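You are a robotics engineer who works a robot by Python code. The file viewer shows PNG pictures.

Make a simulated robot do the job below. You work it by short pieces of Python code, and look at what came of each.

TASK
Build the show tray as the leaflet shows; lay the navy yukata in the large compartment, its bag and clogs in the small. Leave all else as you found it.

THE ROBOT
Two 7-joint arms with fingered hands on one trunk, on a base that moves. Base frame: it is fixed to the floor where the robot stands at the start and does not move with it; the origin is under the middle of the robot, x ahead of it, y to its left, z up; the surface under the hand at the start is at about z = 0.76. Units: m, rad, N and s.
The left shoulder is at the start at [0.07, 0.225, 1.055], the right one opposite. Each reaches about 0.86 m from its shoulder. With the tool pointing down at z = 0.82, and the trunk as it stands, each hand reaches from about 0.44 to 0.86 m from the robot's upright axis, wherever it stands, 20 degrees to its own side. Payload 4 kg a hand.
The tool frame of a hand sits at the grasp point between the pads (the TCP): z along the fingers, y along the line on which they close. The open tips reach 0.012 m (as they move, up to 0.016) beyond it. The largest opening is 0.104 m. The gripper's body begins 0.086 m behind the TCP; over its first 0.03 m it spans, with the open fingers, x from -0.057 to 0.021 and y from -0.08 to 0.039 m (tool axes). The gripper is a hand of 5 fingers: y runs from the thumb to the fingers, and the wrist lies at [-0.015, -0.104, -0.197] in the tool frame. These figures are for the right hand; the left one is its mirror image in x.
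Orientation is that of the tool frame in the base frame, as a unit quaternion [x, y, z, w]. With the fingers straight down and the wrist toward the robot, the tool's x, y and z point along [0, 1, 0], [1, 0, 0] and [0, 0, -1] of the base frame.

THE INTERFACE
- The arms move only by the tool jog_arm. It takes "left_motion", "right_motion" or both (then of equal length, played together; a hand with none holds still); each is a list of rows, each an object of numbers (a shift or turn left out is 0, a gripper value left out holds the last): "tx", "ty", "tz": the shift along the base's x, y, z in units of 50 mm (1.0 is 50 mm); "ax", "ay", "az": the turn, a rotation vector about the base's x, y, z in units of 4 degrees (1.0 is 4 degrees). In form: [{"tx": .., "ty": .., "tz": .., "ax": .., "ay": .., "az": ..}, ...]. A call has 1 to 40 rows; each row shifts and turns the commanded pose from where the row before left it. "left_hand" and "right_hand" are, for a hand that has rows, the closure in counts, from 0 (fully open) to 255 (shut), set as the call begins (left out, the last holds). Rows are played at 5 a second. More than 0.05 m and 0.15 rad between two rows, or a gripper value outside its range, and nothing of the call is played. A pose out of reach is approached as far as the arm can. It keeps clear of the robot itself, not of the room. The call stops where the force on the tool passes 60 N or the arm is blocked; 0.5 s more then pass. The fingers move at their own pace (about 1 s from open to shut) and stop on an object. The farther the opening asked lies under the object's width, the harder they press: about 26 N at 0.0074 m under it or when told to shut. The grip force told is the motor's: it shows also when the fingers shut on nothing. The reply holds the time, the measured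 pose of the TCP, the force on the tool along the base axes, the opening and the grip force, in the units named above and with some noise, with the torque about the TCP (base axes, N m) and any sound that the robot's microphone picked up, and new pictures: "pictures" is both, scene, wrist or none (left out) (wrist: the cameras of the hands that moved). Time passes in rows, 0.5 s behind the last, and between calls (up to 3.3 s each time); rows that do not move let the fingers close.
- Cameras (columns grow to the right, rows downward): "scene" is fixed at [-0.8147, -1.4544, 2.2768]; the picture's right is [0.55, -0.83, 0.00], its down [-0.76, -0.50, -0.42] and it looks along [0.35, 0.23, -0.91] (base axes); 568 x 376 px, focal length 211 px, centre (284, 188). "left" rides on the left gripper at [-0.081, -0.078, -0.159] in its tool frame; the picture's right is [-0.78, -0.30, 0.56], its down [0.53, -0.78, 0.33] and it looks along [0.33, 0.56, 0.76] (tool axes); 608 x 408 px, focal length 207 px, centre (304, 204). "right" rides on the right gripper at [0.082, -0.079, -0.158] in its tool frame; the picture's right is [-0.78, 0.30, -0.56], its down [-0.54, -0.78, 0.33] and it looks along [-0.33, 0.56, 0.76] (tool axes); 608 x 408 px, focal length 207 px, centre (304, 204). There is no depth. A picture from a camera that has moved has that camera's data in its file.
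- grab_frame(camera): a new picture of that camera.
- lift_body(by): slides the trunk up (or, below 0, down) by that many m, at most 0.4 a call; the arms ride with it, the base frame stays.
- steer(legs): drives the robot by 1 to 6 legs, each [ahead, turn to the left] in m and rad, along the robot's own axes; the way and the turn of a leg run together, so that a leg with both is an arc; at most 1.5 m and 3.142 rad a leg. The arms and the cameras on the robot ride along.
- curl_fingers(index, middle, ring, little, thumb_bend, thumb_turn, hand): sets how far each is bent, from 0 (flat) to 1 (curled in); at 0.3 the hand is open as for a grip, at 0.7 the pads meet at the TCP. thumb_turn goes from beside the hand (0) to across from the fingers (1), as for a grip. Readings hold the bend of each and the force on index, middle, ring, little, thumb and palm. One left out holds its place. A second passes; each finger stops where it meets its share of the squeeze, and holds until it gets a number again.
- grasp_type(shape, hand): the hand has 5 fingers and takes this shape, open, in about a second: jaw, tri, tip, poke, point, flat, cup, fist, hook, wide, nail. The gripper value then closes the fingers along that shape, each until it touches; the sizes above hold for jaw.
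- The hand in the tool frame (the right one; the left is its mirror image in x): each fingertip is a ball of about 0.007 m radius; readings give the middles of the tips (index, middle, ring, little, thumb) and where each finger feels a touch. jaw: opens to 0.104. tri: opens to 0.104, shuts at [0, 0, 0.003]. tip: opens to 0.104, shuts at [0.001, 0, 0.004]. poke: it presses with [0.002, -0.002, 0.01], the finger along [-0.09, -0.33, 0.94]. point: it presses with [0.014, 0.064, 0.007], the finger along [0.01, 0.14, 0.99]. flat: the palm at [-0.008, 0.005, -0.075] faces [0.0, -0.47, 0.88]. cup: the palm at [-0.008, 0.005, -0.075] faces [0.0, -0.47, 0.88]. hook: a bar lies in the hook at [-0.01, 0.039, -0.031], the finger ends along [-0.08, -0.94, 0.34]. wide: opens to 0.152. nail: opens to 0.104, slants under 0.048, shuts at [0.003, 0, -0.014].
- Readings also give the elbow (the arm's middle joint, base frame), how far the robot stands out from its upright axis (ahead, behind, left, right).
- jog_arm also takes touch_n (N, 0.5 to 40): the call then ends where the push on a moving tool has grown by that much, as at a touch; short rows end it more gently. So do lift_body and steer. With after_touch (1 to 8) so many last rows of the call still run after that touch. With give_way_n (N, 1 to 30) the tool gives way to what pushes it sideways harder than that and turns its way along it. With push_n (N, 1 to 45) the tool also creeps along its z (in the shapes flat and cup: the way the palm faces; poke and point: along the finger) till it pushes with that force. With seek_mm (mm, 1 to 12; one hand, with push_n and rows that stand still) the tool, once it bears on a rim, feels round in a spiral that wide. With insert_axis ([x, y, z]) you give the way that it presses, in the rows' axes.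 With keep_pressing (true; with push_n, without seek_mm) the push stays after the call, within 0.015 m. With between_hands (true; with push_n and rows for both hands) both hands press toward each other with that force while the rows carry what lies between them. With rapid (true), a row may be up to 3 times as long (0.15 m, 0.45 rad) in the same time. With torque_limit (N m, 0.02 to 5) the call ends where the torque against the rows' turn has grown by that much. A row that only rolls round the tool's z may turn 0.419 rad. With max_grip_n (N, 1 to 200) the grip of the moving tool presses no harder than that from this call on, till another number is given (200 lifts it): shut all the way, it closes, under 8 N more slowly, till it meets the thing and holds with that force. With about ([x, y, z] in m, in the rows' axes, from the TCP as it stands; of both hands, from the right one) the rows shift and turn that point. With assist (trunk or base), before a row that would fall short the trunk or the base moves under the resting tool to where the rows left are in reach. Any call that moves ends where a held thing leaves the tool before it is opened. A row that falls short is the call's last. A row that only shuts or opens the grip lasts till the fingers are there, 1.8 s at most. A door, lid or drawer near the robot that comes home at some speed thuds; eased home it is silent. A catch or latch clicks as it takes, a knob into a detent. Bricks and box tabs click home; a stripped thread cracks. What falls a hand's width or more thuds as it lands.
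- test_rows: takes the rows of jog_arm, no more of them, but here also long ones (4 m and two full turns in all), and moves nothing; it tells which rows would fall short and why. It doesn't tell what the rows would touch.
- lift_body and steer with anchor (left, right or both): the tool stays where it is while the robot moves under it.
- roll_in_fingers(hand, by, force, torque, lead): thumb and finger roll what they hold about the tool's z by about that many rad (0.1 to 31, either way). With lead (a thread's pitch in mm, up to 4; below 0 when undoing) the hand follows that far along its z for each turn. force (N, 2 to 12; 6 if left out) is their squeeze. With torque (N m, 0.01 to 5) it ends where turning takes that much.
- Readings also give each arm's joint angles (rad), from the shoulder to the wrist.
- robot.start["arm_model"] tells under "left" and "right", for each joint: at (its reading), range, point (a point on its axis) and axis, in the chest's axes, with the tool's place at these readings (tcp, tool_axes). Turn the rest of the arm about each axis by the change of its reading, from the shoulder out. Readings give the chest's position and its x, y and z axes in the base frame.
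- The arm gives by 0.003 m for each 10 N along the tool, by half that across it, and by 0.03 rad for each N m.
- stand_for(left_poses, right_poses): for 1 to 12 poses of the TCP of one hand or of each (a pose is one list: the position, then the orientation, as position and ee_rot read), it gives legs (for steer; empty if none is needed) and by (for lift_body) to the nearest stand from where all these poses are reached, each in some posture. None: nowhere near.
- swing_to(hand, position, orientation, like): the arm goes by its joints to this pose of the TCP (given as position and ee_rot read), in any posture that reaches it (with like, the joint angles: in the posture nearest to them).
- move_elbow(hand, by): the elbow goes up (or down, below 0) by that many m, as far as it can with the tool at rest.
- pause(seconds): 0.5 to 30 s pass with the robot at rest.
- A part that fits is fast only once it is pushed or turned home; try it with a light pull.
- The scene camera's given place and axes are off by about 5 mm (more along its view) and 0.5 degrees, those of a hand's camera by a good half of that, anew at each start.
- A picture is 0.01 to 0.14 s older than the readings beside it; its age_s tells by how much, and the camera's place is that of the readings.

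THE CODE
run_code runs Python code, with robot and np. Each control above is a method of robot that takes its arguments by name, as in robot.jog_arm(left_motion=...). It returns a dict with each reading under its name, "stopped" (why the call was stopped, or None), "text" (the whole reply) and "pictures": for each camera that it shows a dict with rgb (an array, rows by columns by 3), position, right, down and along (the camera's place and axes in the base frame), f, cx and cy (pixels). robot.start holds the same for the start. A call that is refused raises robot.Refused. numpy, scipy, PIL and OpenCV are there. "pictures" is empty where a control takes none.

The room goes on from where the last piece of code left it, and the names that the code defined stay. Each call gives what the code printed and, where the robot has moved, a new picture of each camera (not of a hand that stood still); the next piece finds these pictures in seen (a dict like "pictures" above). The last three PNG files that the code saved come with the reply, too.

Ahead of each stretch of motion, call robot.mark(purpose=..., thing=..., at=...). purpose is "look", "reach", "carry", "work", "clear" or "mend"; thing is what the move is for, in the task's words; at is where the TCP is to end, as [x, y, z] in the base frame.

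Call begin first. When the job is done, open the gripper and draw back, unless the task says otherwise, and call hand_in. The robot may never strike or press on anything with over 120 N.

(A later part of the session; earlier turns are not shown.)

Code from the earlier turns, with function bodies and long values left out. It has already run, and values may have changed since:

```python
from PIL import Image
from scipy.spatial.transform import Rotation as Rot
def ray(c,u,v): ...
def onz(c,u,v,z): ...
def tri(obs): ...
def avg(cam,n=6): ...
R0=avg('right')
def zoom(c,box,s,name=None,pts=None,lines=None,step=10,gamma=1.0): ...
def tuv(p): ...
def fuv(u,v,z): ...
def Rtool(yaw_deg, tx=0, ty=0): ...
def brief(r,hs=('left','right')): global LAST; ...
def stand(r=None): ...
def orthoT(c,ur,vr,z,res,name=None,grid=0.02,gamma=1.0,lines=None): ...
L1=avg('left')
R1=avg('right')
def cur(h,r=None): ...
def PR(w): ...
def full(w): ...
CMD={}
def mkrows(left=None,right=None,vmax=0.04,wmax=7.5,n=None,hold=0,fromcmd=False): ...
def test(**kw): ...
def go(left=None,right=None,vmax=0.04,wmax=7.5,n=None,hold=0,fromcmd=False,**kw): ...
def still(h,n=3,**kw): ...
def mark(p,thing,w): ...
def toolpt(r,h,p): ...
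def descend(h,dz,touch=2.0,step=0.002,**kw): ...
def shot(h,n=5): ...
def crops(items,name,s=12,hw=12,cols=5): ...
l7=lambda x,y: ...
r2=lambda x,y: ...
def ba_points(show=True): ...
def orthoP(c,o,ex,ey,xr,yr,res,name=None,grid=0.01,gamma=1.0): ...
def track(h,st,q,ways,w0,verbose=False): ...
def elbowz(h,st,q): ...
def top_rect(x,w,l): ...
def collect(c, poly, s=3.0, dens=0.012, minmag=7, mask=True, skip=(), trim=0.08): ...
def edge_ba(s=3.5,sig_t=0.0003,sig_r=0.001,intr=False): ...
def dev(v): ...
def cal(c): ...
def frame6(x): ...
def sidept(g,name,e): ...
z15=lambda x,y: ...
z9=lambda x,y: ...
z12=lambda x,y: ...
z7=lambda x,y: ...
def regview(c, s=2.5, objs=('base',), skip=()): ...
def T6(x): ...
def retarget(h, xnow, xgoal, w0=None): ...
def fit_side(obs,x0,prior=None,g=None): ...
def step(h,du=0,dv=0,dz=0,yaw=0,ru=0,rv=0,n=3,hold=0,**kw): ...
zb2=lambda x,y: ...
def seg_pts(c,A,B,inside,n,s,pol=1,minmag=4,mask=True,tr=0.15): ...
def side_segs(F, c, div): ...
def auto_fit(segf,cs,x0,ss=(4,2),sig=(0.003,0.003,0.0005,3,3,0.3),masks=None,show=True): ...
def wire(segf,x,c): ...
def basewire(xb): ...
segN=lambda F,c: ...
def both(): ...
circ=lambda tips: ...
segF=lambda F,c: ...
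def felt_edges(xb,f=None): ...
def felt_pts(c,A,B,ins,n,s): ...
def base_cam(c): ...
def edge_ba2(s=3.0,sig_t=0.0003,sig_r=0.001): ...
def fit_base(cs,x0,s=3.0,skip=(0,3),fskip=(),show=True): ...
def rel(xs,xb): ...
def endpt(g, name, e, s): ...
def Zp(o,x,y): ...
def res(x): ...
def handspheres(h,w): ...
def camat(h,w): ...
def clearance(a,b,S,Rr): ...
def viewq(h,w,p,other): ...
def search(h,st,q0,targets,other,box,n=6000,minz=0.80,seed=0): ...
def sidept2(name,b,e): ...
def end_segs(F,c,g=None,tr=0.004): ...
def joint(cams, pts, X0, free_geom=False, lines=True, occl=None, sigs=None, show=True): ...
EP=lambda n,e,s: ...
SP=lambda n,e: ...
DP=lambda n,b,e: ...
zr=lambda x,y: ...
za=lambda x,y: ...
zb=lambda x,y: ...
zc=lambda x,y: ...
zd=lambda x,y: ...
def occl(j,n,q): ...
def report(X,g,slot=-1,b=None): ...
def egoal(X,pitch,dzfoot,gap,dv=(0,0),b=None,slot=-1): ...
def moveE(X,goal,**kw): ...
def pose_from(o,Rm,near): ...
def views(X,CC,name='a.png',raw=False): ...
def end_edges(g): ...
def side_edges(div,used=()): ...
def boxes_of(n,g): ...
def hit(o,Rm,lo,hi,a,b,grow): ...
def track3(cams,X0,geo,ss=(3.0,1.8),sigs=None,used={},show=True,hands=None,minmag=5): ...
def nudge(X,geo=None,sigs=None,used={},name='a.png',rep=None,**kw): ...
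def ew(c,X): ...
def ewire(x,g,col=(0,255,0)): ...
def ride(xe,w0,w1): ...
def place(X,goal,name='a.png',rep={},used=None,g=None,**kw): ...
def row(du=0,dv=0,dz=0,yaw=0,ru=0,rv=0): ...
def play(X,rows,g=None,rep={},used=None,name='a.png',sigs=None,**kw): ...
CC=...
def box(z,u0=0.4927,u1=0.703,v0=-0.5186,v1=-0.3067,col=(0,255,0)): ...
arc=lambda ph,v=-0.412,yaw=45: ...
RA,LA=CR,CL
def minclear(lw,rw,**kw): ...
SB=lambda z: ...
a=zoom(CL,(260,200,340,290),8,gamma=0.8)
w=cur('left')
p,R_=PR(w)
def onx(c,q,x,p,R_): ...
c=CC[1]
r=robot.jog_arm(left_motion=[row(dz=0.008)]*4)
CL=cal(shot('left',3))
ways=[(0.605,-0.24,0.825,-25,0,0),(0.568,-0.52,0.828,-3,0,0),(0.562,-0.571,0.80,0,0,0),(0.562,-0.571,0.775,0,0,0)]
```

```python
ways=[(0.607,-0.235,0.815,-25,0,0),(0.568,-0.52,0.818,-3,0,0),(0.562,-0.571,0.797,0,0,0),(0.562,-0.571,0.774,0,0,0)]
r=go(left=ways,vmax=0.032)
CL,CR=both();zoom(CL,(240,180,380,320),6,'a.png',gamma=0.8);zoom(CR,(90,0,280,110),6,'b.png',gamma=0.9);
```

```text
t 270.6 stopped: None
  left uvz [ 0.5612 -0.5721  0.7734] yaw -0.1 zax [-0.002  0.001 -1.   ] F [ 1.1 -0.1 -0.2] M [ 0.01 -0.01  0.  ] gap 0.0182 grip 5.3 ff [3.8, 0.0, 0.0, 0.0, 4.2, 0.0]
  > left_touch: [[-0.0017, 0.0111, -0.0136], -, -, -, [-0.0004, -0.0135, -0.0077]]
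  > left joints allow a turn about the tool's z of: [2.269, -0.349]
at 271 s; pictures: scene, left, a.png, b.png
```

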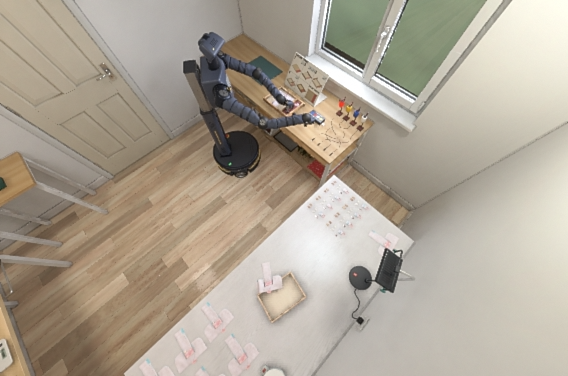

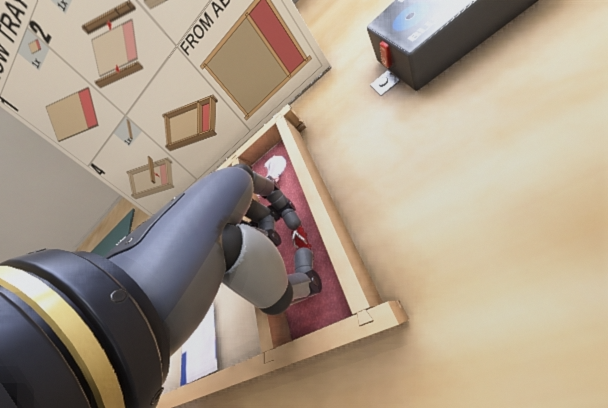

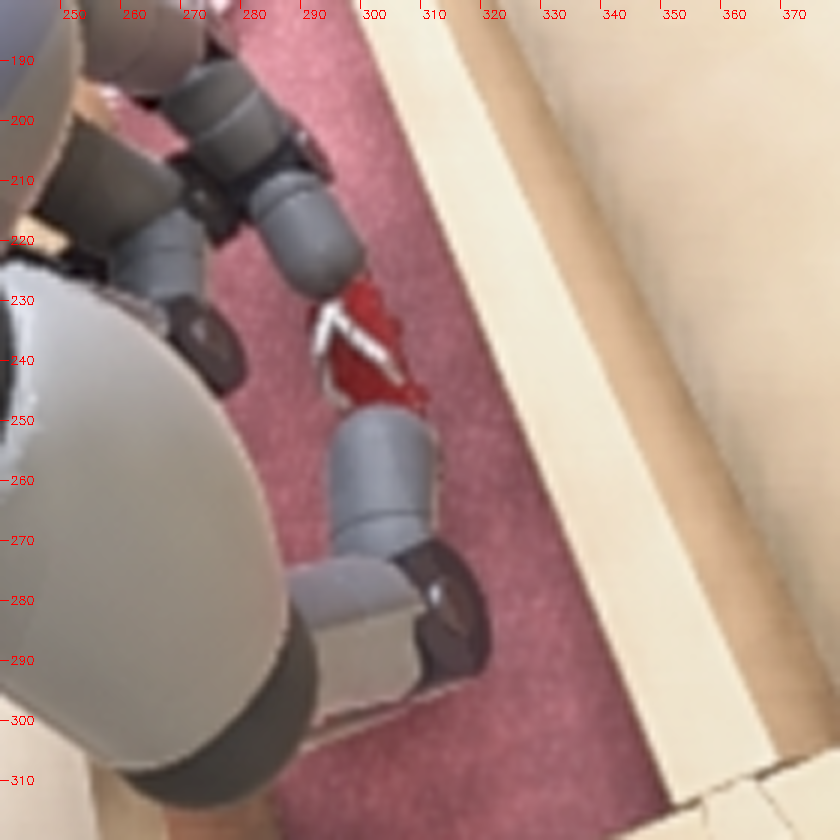

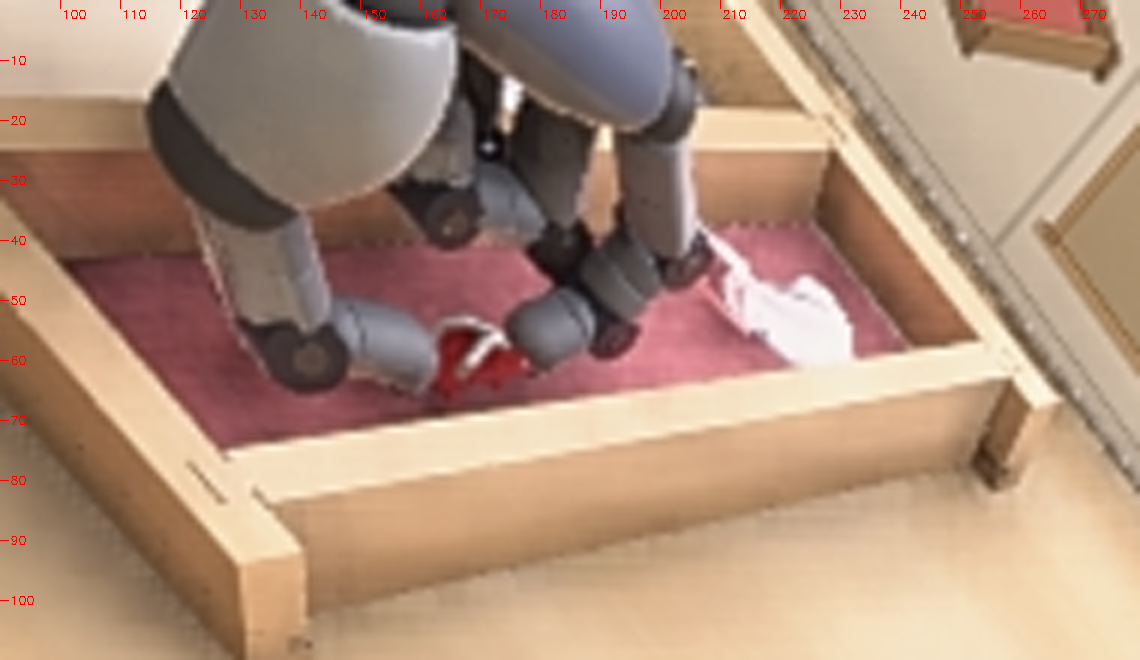

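```python
r=descend('left',0.0135,touch=1.2,step=0.0023)
mark('clear','first clog',(0.562,-0.571,0.81))
r=still('left',2,left_hand=172,max_grip_n=200)
r=go(left=[(0.5615,-0.572,0.785,0,0,0),(0.565,-0.565,0.815,0,0,0)],vmax=0.018)
CL,CR=both();zoom(CL,(250,170,400,330),6,'a.png',gamma=0.8);zoom(CR,(90,0,280,110),6,'b.png',gamma=0.9);orthoT(CL,(0.50,0.62),(-0.61,-0.52),0.7765,0.00015,'c.png',grid=0.01);
```

```text
t 272.2 stopped: stopped in row 5 (left hand): the force on the tool changed by as much as was asked; the commanded pose now lies on the row's line, as far along as the tool got
  left uvz [ 0.5603 -0.5716  0.7667] yaw -0.1 zax [-0.004  0.001 -1.   ] F [-0.5 -0.5  1.3] M [-0.02  0.03 -0.01] gap 0.0182 grip 5.5 ff [4.4, 0.0, 0.0, 0.0, 5.8, 0.1]
  > left_touch: [[-0.0027, 0.0104, -0.0123], -, -, -, [-0.0014, -0.0135, -0.008]]
  > left joints allow a turn about the tool's z of: [2.269, -0.349]
  > stopped in row 5 (left hand): the force on the tool changed by as much as was asked; the commanded pose now lies on the row's line, as far along as the tool got
t 273.8 stopped: None
  left uvz [ 0.5604 -0.5717  0.7663] yaw -0.1 zax [-0.003  0.003 -1.   ] F [ 0.3 -0.5  1.1] M [ 0.01 -0.02 -0.01] gap 0.0335 grip 0.1 ff [0.0, 0.1, 0.0, 0.0, 0.1, 0.1]
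  > left joints allow a turn about the tool's z of: [2.269, -0.349]
t 275.5 stopped: None
  left uvz [ 0.5667 -0.565   0.8151] yaw -0.1 zax [-0.004  0.001 -1.   ] F [-0.4 -0.5 -0.3] M [-0.01  0.02  0.  ] gap 0.0335 grip 0.1 ff [0.1, 0.0, 0.1, 0.1, 0.0, 0.0]
  > left joints allow a turn about the tool's z of: [2.443, -0.524]
at 275 s; pictures: scene, left, a.png, b.png, c.png
```

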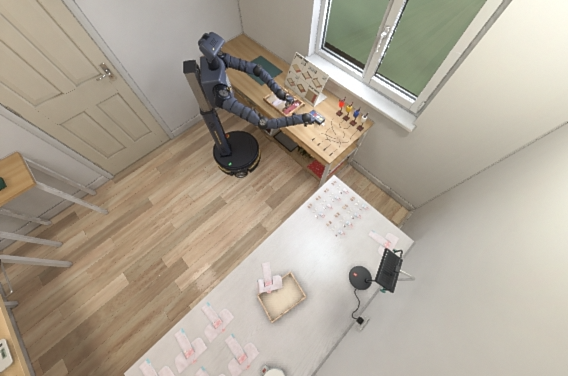

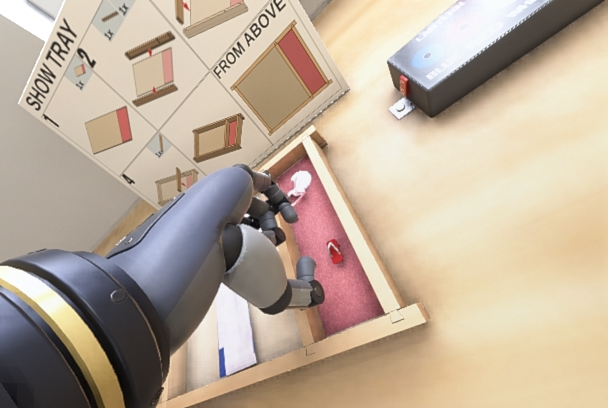

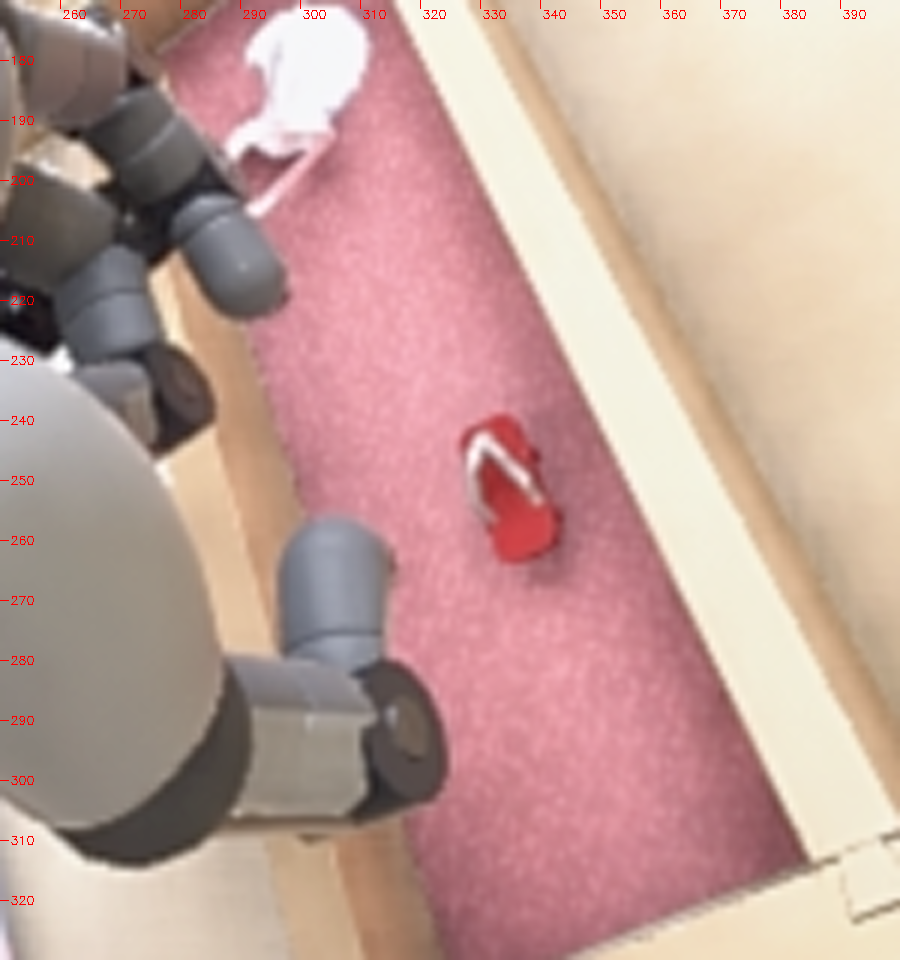

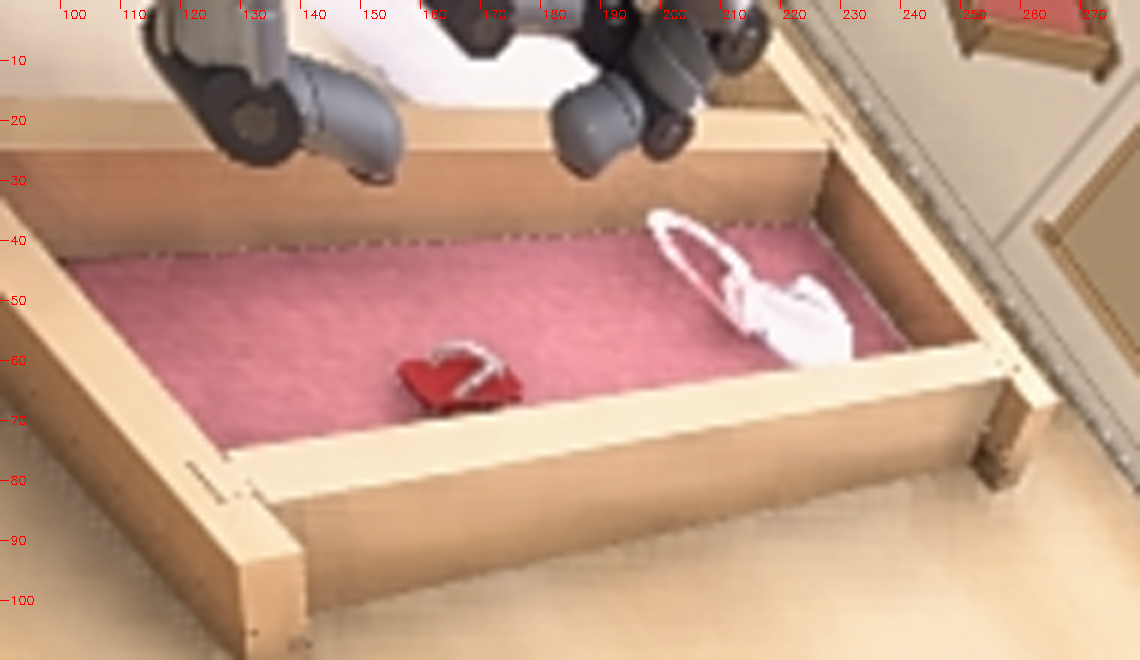

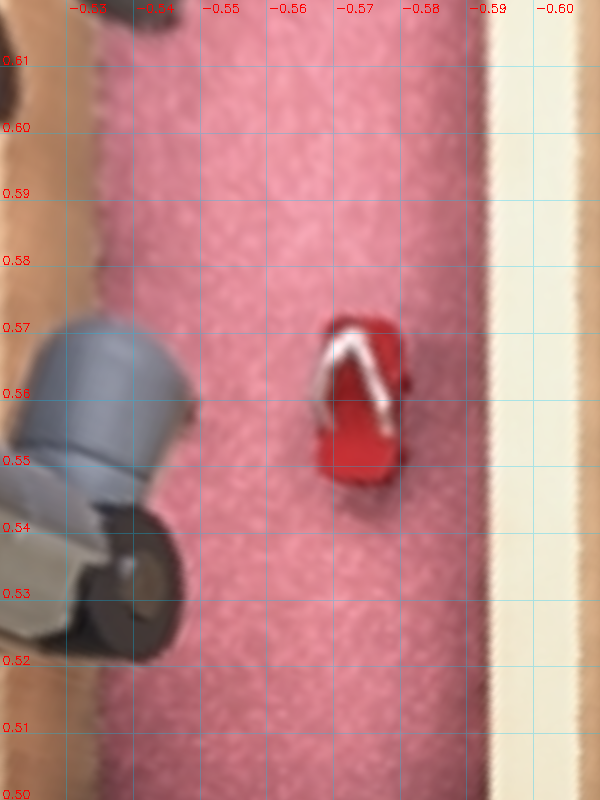

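```python
CN=CL
Image.fromarray(np.hstack([zoom(CN,(5,85,45,125),10),zoom(cal(L1),(70,205,110,245),10),zoom(cal(R0),(300,130,340,170),10),zoom(RA,(260,100,300,140),10)])).save('a.png')
zoom(cal(R0),(300,0,608,260),4,'b.png');
print(robot.stand_for(left_poses=[list(fuv(0.942,-0.2125,0.751))+list(Rot.from_matrix(Rtool(-40,0,0)).as_quat())])['text'])
ways=[(0.62,-0.40,0.85,-12,0,0),(0.75,-0.17,0.85,-35,0,0),(0.87,-0.155,0.825,-40,0,0),(0.932,-0.195,0.80,-40,0,0),(0.942,-0.2125,0.785,-40,0,0)]
test(left=ways+[(0.942,-0.2125,0.751,-40,0,0)])
```

```text
legs: [[0.15, 0.0]]
by: -0.1
21 rows: left hand would fall short: row 20 (row 20: the arm is stretched; short by 0.02 m and 0.0 rad; the last pose is in reach with the trunk moved by -0.05 m; with assist the robot looks for a place from which the rows are in reach)
left fingertips at the last pose, as now bent (base frame): [[0.891, -0.42, 0.764], [0.883, -0.391, 0.798], [0.893, -0.379, 0.806], [0.901, -0.371, 0.813], [0.861, -0.382, 0.766]]
at 275 s; pictures: scene, a.png, b.png
```

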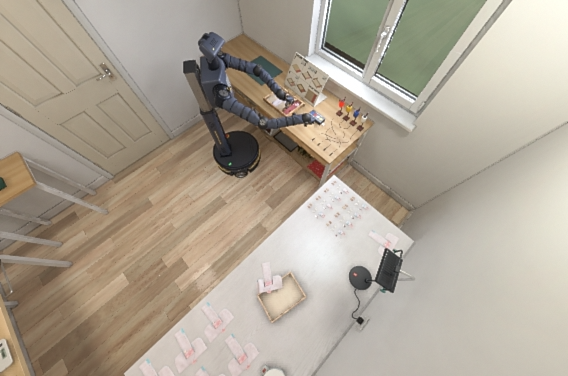

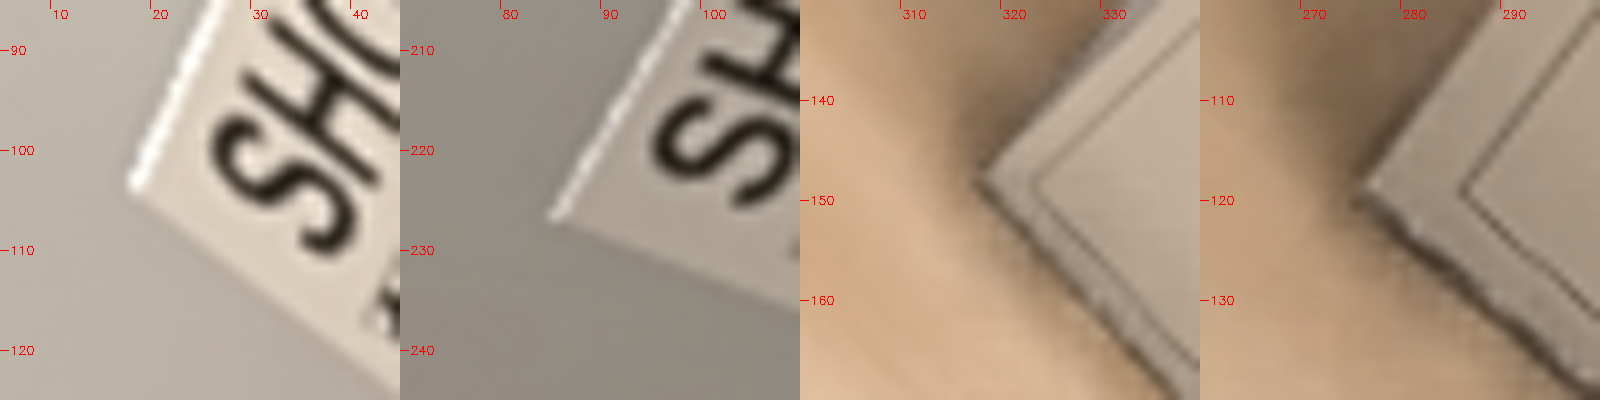

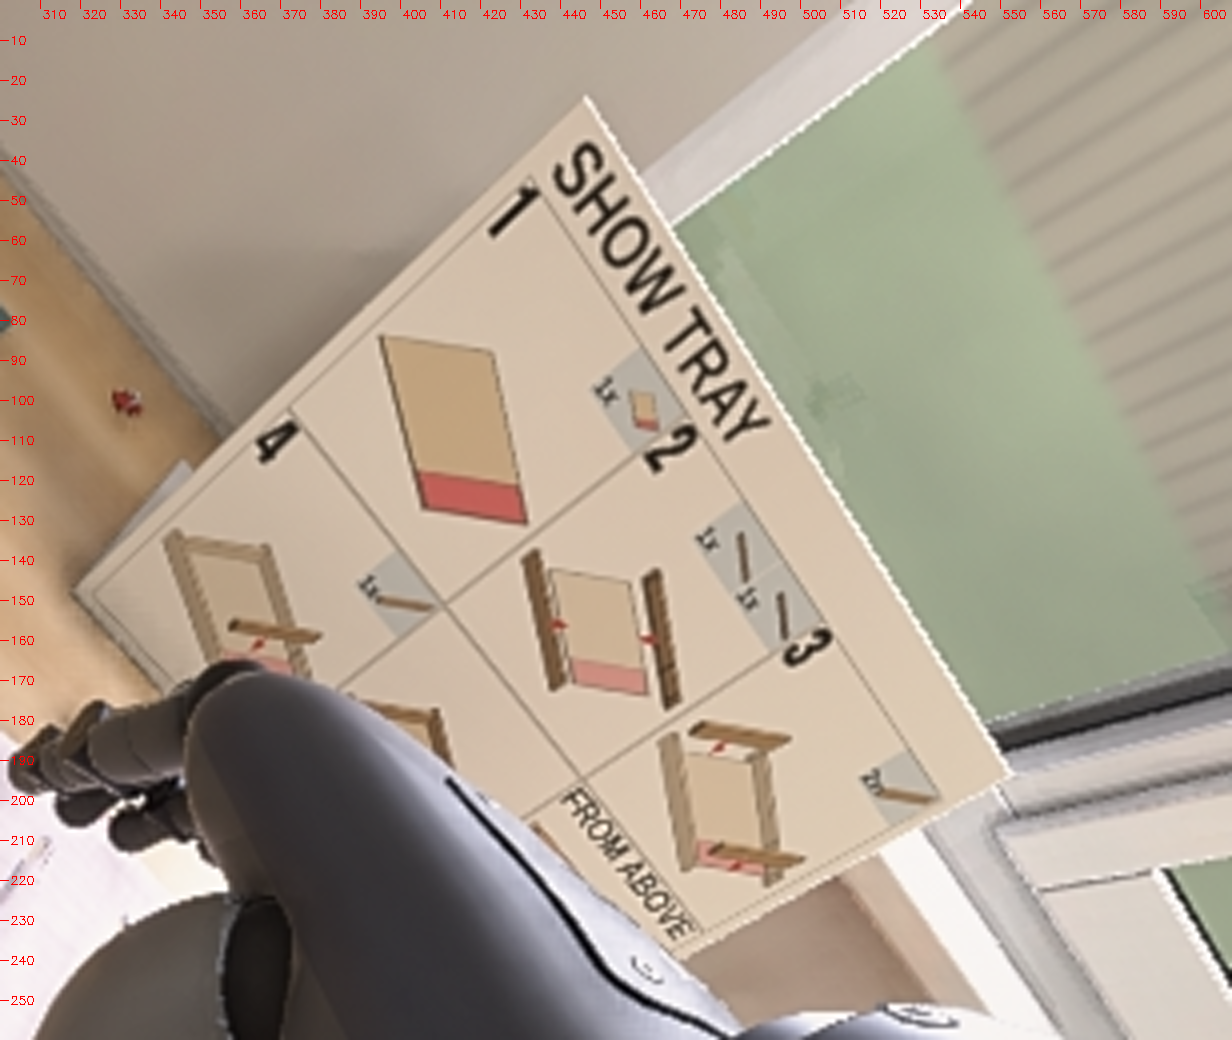

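```python
pt,e=tri([(CN,18.3,104),(cal(L1),85,227),(cal(R0),446,24)]);LT=tuv(pt);print('leaflet top left',LT.round(4),e)
LB=tuv(onz(RA,276,119,0.763));print('bottom left',LB.round(4),tuv(onz(cal(R0),318,148,0.763)).round(4))
c=cal(R1);S=avg('scene');st=stand()
def circ_(u,v,z,r=0.27,col=(0,255,0)):
    P=[fuv(u+r*np.cos(a),v+r*np.sin(a),z) for a in np.linspace(0,2*np.pi,41)];return [(P[i],P[i+1],col) for i in range(40)]
L=[(fuv(0.405,0.2,z),fuv(0.405,-1.2,z),col) for z,col in ((0.0,(255,0,0)),(0.2,(255,255,0)),(0.7605,(0,255,255)))]
zoom(S,(205,95,345,195),9,'a.png',gamma=0.6,lines=L+circ_(st[0],st[1],0.2)+circ_(st[0]+0.034,st[1]-0.021,0.2,col=(255,0,255)))
zoom(c,(0,120,330,408),4,'b.png',gamma=0.6,lines=L)
```

```text
leaflet top left [ 0.9258 -0.2676  1.0236] [array([-1.2,  2.1]), array([ 1.6, -3.2]), array([-0.6, -1.1])]
bottom left [ 0.7782 -0.2666  0.763 ] [ 0.7627 -0.2695  0.763 ]
at 275 s; pictures: a.png, b.png
```

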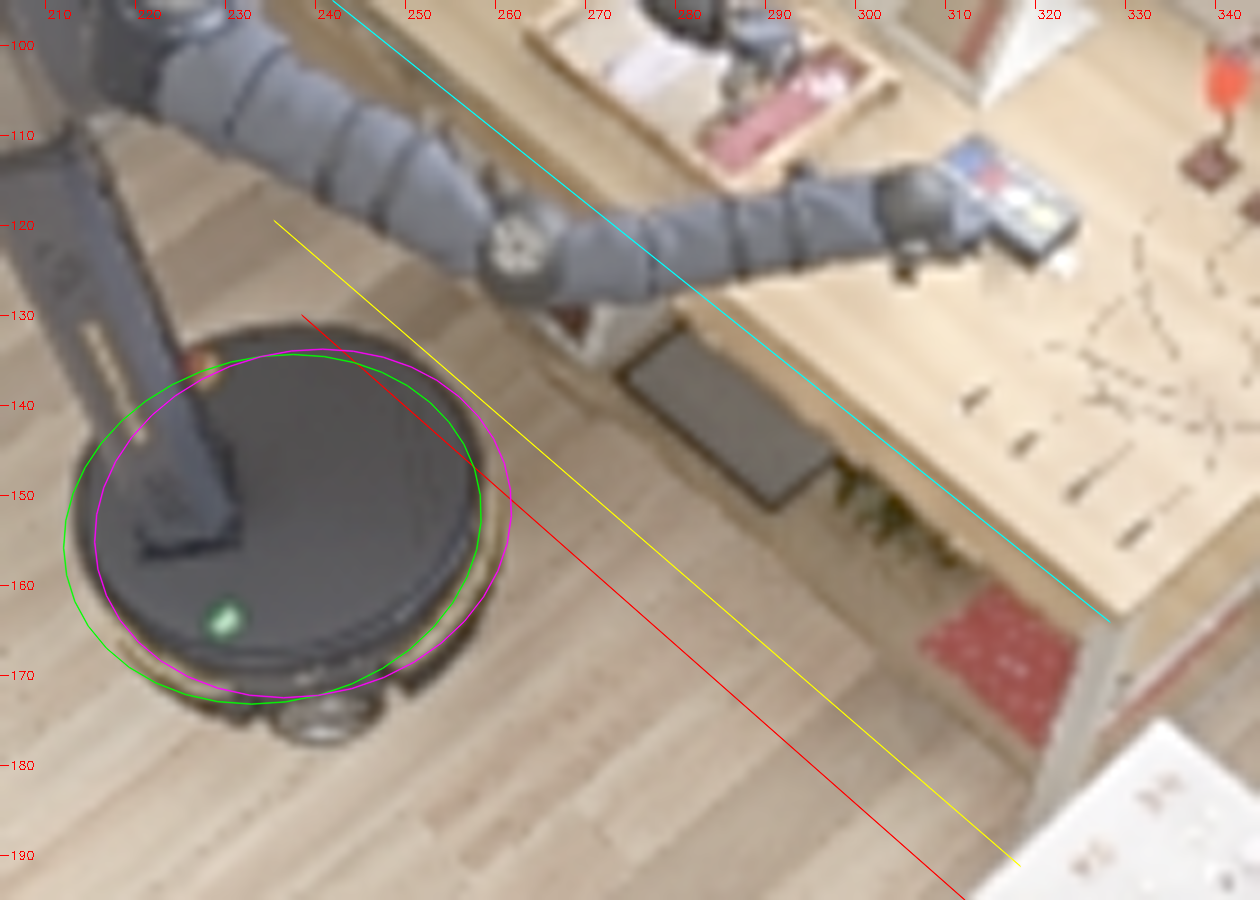

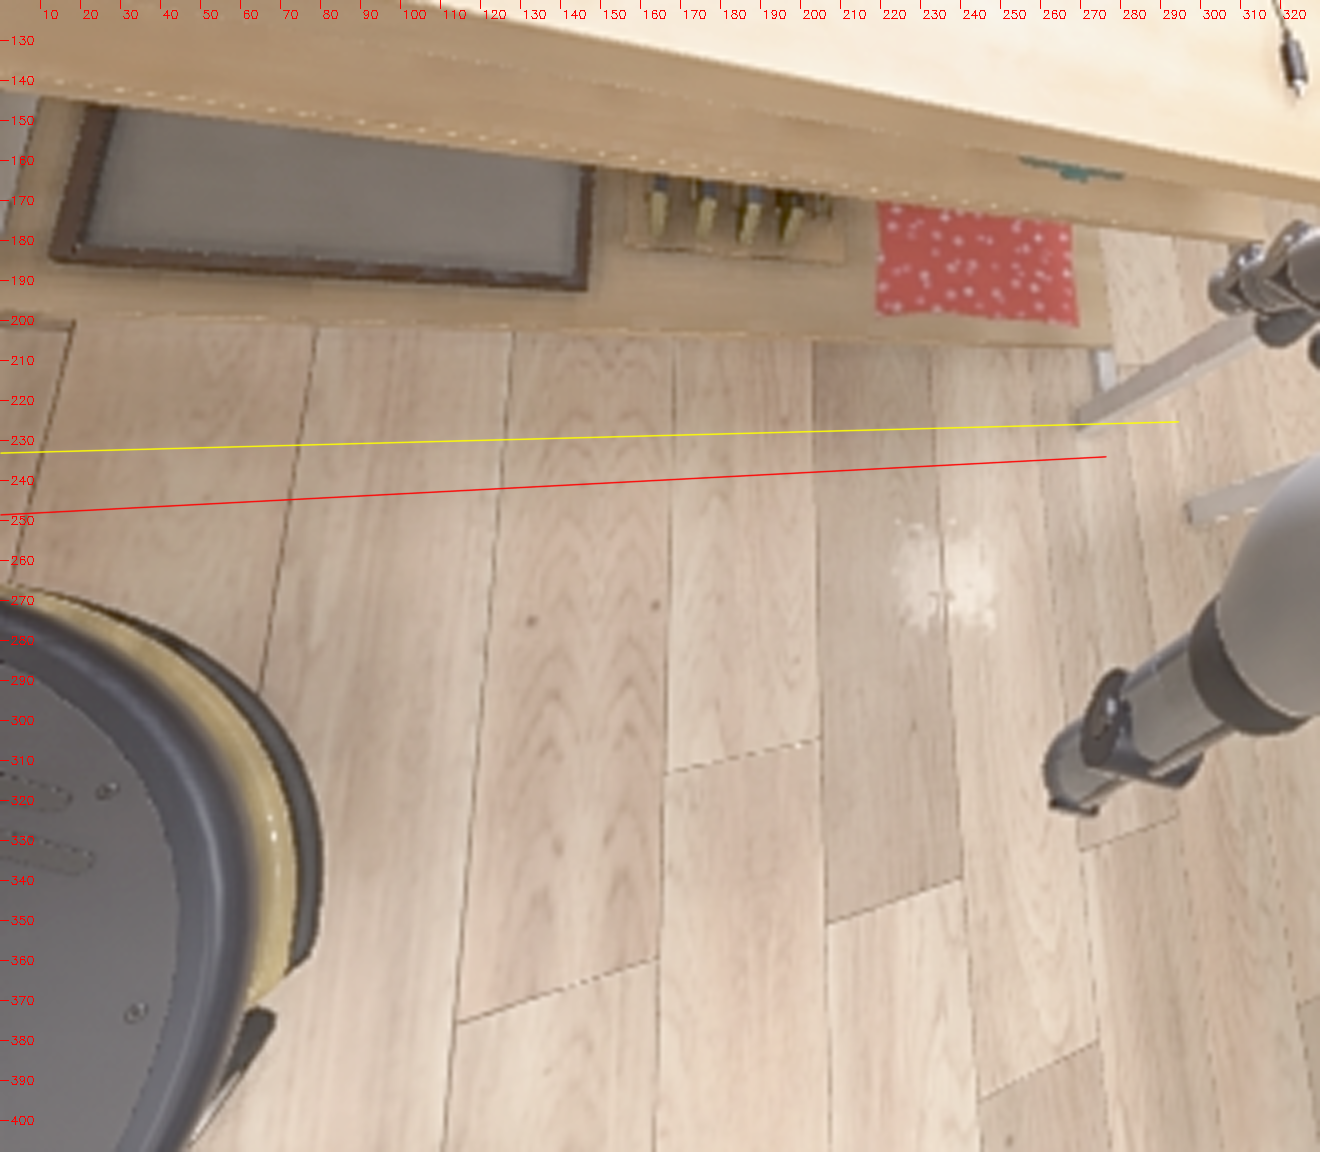

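```python
mark('reach','second clog',(0.942,-0.2125,0.753))
r=robot.steer(legs=[[0.06,0.0]]);CMD.clear();brief(r,['left','right']);print(stand())
def leafclear(w):
    P,rr=handspheres('left',full(np.array(w,float)));Q=np.array([tuv(p) for p in P])
    A=np.array([0.775,-0.2665,0.763]);B=np.array([0.932,-0.2665,1.026]);d=(B-A)/np.linalg.norm(B-A);t=np.clip((Q-A)@d,0,np.linalg.norm(B-A));C_=A+t[:,None]*d
    C_[:,1]=np.minimum(Q[:,1],-0.2665)
    return (np.linalg.norm(Q-C_,axis=1)-rr).min(),(1.02-Q[:,0]-rr).min()
ways=[(0.64,-0.42,0.85,-12,0,0),(0.75,-0.175,0.85,-35,0,0),(0.87,-0.16,0.825,-40,0,0),(0.932,-0.198,0.803,-40,0,0),(0.942,-0.2125,0.79,-40,0,0)]
rows,paths=mkrows(left=ways+[(0.942,-0.2125,0.751,-40,0,0)]);print(np.round([leafclear(w) for w in paths['left']],3).T)
test(left=ways+[(0.942,-0.2125,0.751,-40,0,0)])
```

```text
t 277.0 stopped: None
  left uvz [ 0.6175 -0.5967  0.8138] yaw -0.1 zax [-0.003  0.003 -1.   ] F [0.2 0.1 0.7] M [-0.02 -0.01  0.02] gap 0.0332 grip 0.1 ff [0.0, 0.0, 0.1, 0.0, 0.1, 0.0]
  right uvz [ 0.5198 -0.892   0.8824] yaw 20.2 zax [-0.007  0.004 -1.   ] F [-0.7 -0.7  0.1] M [-0.01 -0.01 -0.03] gap 0.0 grip 0.0 ff [0.0, 0.0, 0.0, 0.0, 0.1, 0.1]
(np.float64(0.13520736482503687), np.float64(-0.2246991065782625), np.float64(-32.36533977002118), np.float64(1.161))
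[[0.136 0.138 0.14  0.142 0.141 0.138 0.133 0.125 0.117 0.106 0.096 0.088 0.085 0.078 0.065 0.065 0.071 0.074 0.068 0.036 0.028 0.026]
 [0.357 0.357 0.356 0.352 0.346 0.338 0.329 0.319 0.307 0.294 0.279 0.262 0.239 0.207 0.169 0.131 0.094 0.059 0.03  0.016 0.016 0.016]]
21 rows: every row is in reach
left fingertips at the last pose, as now bent (base frame): [[0.892, -0.42, 0.765], [0.883, -0.391, 0.799], [0.894, -0.379, 0.807], [0.902, -0.371, 0.814], [0.861, -0.382, 0.767]]
at 277 s; pictures: scene, right, left
```

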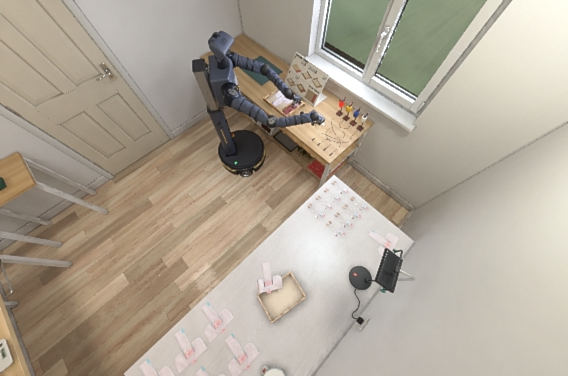

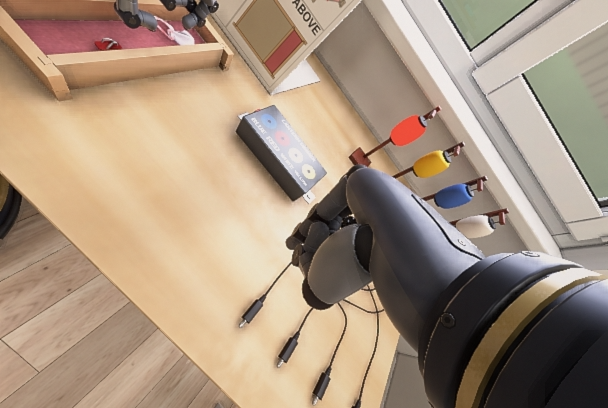

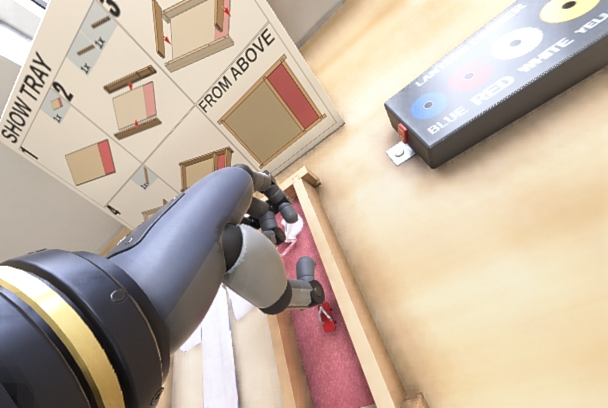

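```python
r=go(left=[(0.64,-0.42,0.85,-12,0,0),(0.75,-0.175,0.85,-35,0,0),(0.87,-0.165,0.82,-40,0,0),(0.925,-0.197,0.795,-40,0,0)],vmax=0.04,left_hand=168)
CL=cal(shot('left',4));w=cur('left');p,R_=PR(w);tips=[p+R_@np.array(t) for t in LAST['left_fingertips']];print(np.round([tuv(t) for t in tips],4))
orthoT(CL,(0.90,0.98),(-0.255,-0.175),0.767,0.0001,'b.png',grid=0.01);orthoT(CL,(0.76,1.08),(-0.40,-0.10),0.7605,0.0004,'a.png');
```

```text
t 281.3 stopped: None
  left uvz [ 0.9244 -0.1968  0.7968] yaw -40.3 zax [-0.001  0.002 -1.   ] F [-0.2 -0.4  1.1] M [0.03 0.04 0.  ] gap 0.034 grip 0.0 ff [0.0, 0.0, 0.0, 0.0, 0.1, 0.1]
  > left joints allow a turn about the tool's z of: [0.698, -1.92]
[[ 0.9414 -0.2142  0.8095]
 [ 0.9279 -0.1877  0.8439]
 [ 0.9354 -0.1737  0.8513]
 [ 0.9423 -0.1634  0.8589]
 [ 0.9034 -0.1811  0.8121]]
at 281 s; pictures: scene, left, b.png, a.png
```

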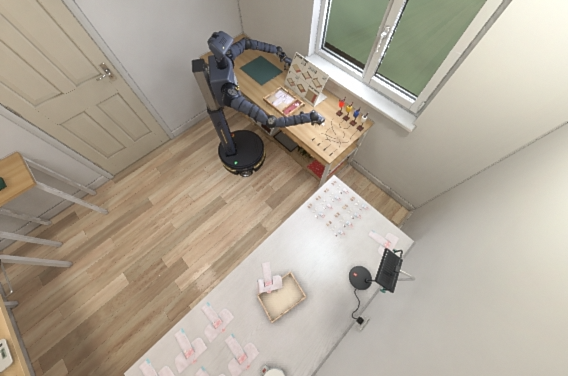

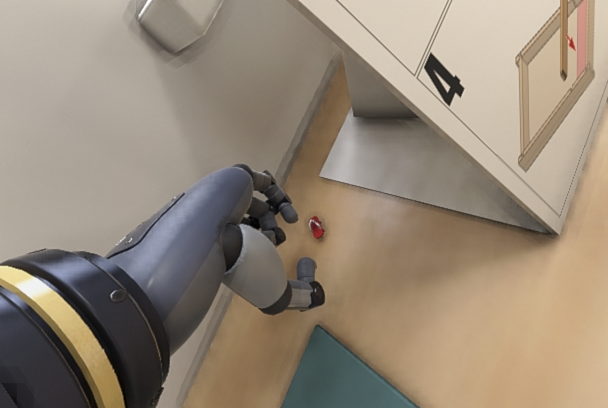

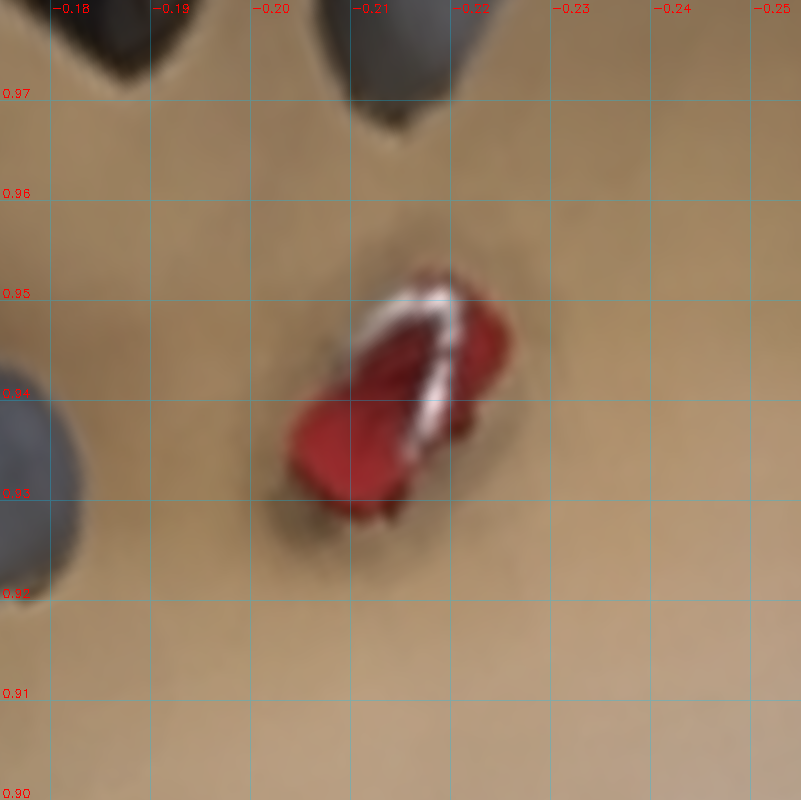

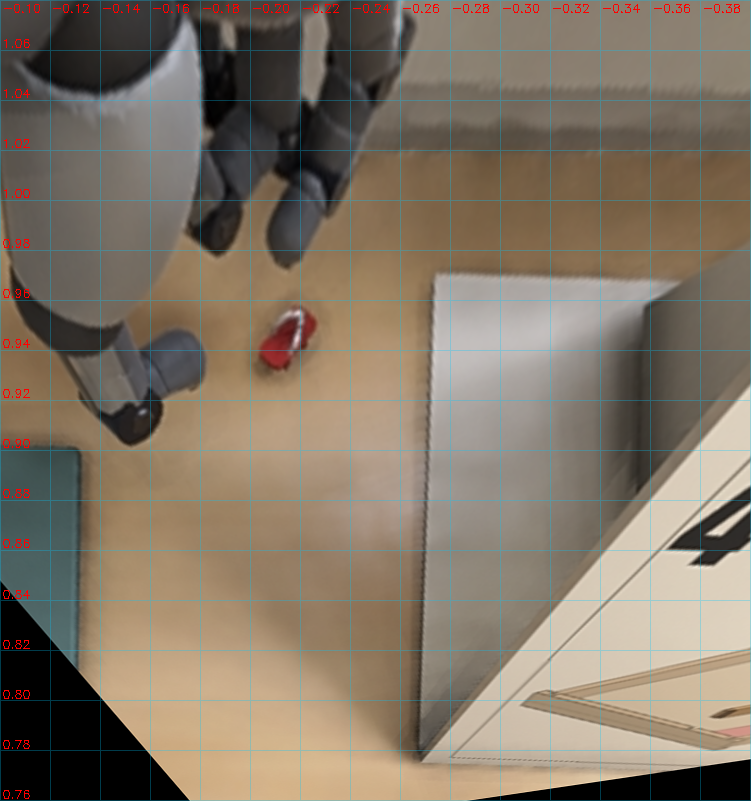

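```python
o=tuv(CL['position']);d=tuv(ray(CL,175,52));print('sill corner if at u=0.99,1.0,1.02',[(o+d*(u-o[0])/d[0]).round(3) for u in (0.99,1.0,1.02)])
r=go(left=[(0.9415,-0.2128,0.778,-39,-1.5,0),(0.943,-0.2142,0.764,-39,-1.5,0)],vmax=0.014,touch_n=3)
CL=cal(shot('left',4));w=cur('left');p,R_=PR(w);tips=[p+R_@np.array(t) for t in LAST['left_fingertips']];print(np.round([tuv(t) for t in tips],4)[[0,4]])
orthoT(CL,(0.90,0.98),(-0.255,-0.175),0.767,0.0001,'b.png',grid=0.01);
```

```text
sill corner if at u=0.99,1.0,1.02 [array([ 0.99 , -0.281,  0.929]), array([ 1.   , -0.285,  0.927]), array([ 1.02 , -0.293,  0.925])]
t 283.6 stopped: None
  left uvz [ 0.9441 -0.2145  0.7637] yaw -38.7 zax [ 0.015 -0.017 -1.   ] F [ 0.6 -0.7  0.2] M [ 0.   -0.02  0.  ] gap 0.034 grip 0.1 ff [0.1, 0.0, 0.0, 0.1, 0.0, 0.1]
  > left joints allow a turn about the tool's z of: [0.0, 0.0]
[[ 0.9614 -0.2311  0.7769]
 [ 0.9225 -0.199   0.7784]]
at 284 s; pictures: scene, left, b.png
```

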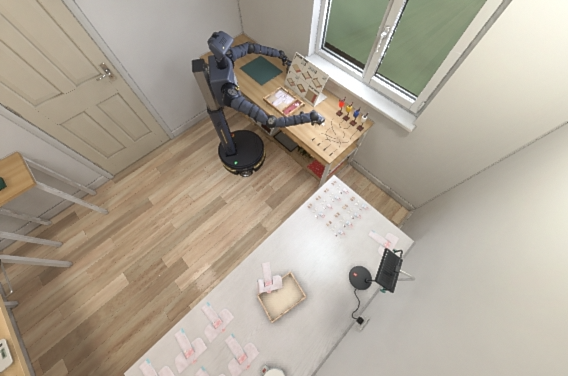

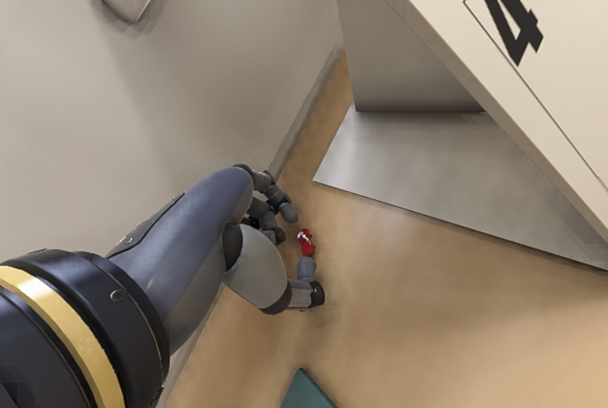

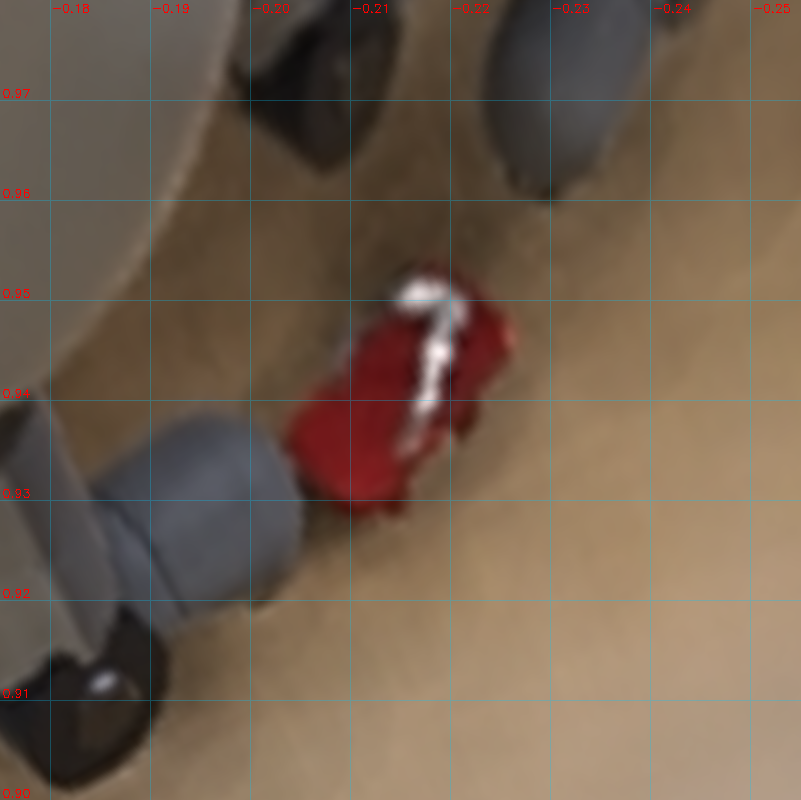

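```python
print(LAST['left_joint angles'],LAST['left_elbow'],[j['range'] for j in robot.start['arm_model']['left']['joints']] if 'joints' in robot.start['arm_model']['left'] else robot.start['arm_model']['left'].keys())
print(robot.test_rows(left_motion=[row(dz=-0.002)]*8)['text'])
```

```text
[1.133, 0.86, -1.45, 0.908, 1.557, -0.562, -0.117] [0.6073, -0.1081, 1.0659] dict_keys(['at', 'range', 'point', 'axis', 'slides', 'tcp', 'tool_axes'])
every row is in reach
left fingertips at the last pose, as now bent (base frame): [[0.893, -0.422, 0.761], [0.883, -0.393, 0.794], [0.894, -0.38, 0.802], [0.901, -0.372, 0.809], [0.861, -0.383, 0.761]]
at 284 s; pictures: scene
```

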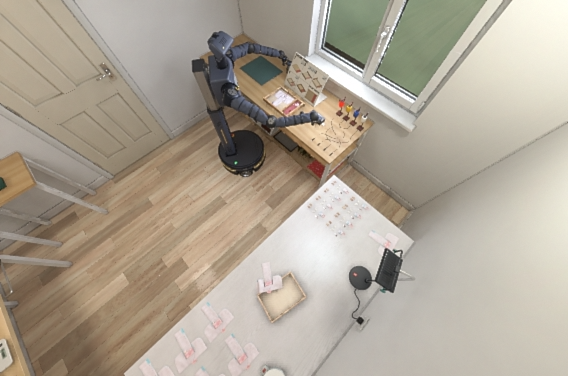

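```python
rows=[row(du=-0.0005,dz=-0.004),row(dz=-0.003)]+[row(dz=-0.002)]*4
r=robot.jog_arm(left_motion=rows,touch_n=2.5);brief(r,['left']);CMD.pop('left',None)
CL=cal(shot('left',4));w=cur('left');p,R_=PR(w);tips=[p+R_@np.array(t) for t in LAST['left_fingertips']];print(np.round([tuv(t) for t in tips],4)[[0,4]])
zoom(CL,(250,190,350,300),9,'a.png',gamma=0.7,pts=[tips[0],tips[4]]);orthoT(CL,(0.90,0.98),(-0.255,-0.175),0.767,0.0001,'b.png',grid=0.01,gamma=0.8);
```

```text
t 285.3 stopped: stopped in row 6 (left hand): the force on the tool changed by as much as was asked; the commanded pose now lies on the row's line, as far along as the tool got
  left uvz [ 0.9434 -0.2143  0.7539] yaw -38.7 zax [ 0.017 -0.016 -1.   ] F [0.3 0.7 1. ] M [0.03 0.03 0.01] gap 0.0355 grip 0.1 ff [0.0, 0.0, 0.0, 0.0, 0.4, 0.0]
  > left_touch: [-, -, -, -, [-0.0009, -0.0256, -0.0065]]
  > left joints allow a turn about the tool's z of: [0.0, 0.0]
  > stopped in row 6 (left hand): the force on the tool changed by as much as was asked; the commanded pose now lies on the row's line, as far along as the tool got
[[ 0.9604 -0.2315  0.7689]
 [ 0.9217 -0.1989  0.7686]]
at 285 s; pictures: scene, left, a.png, b.png
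```

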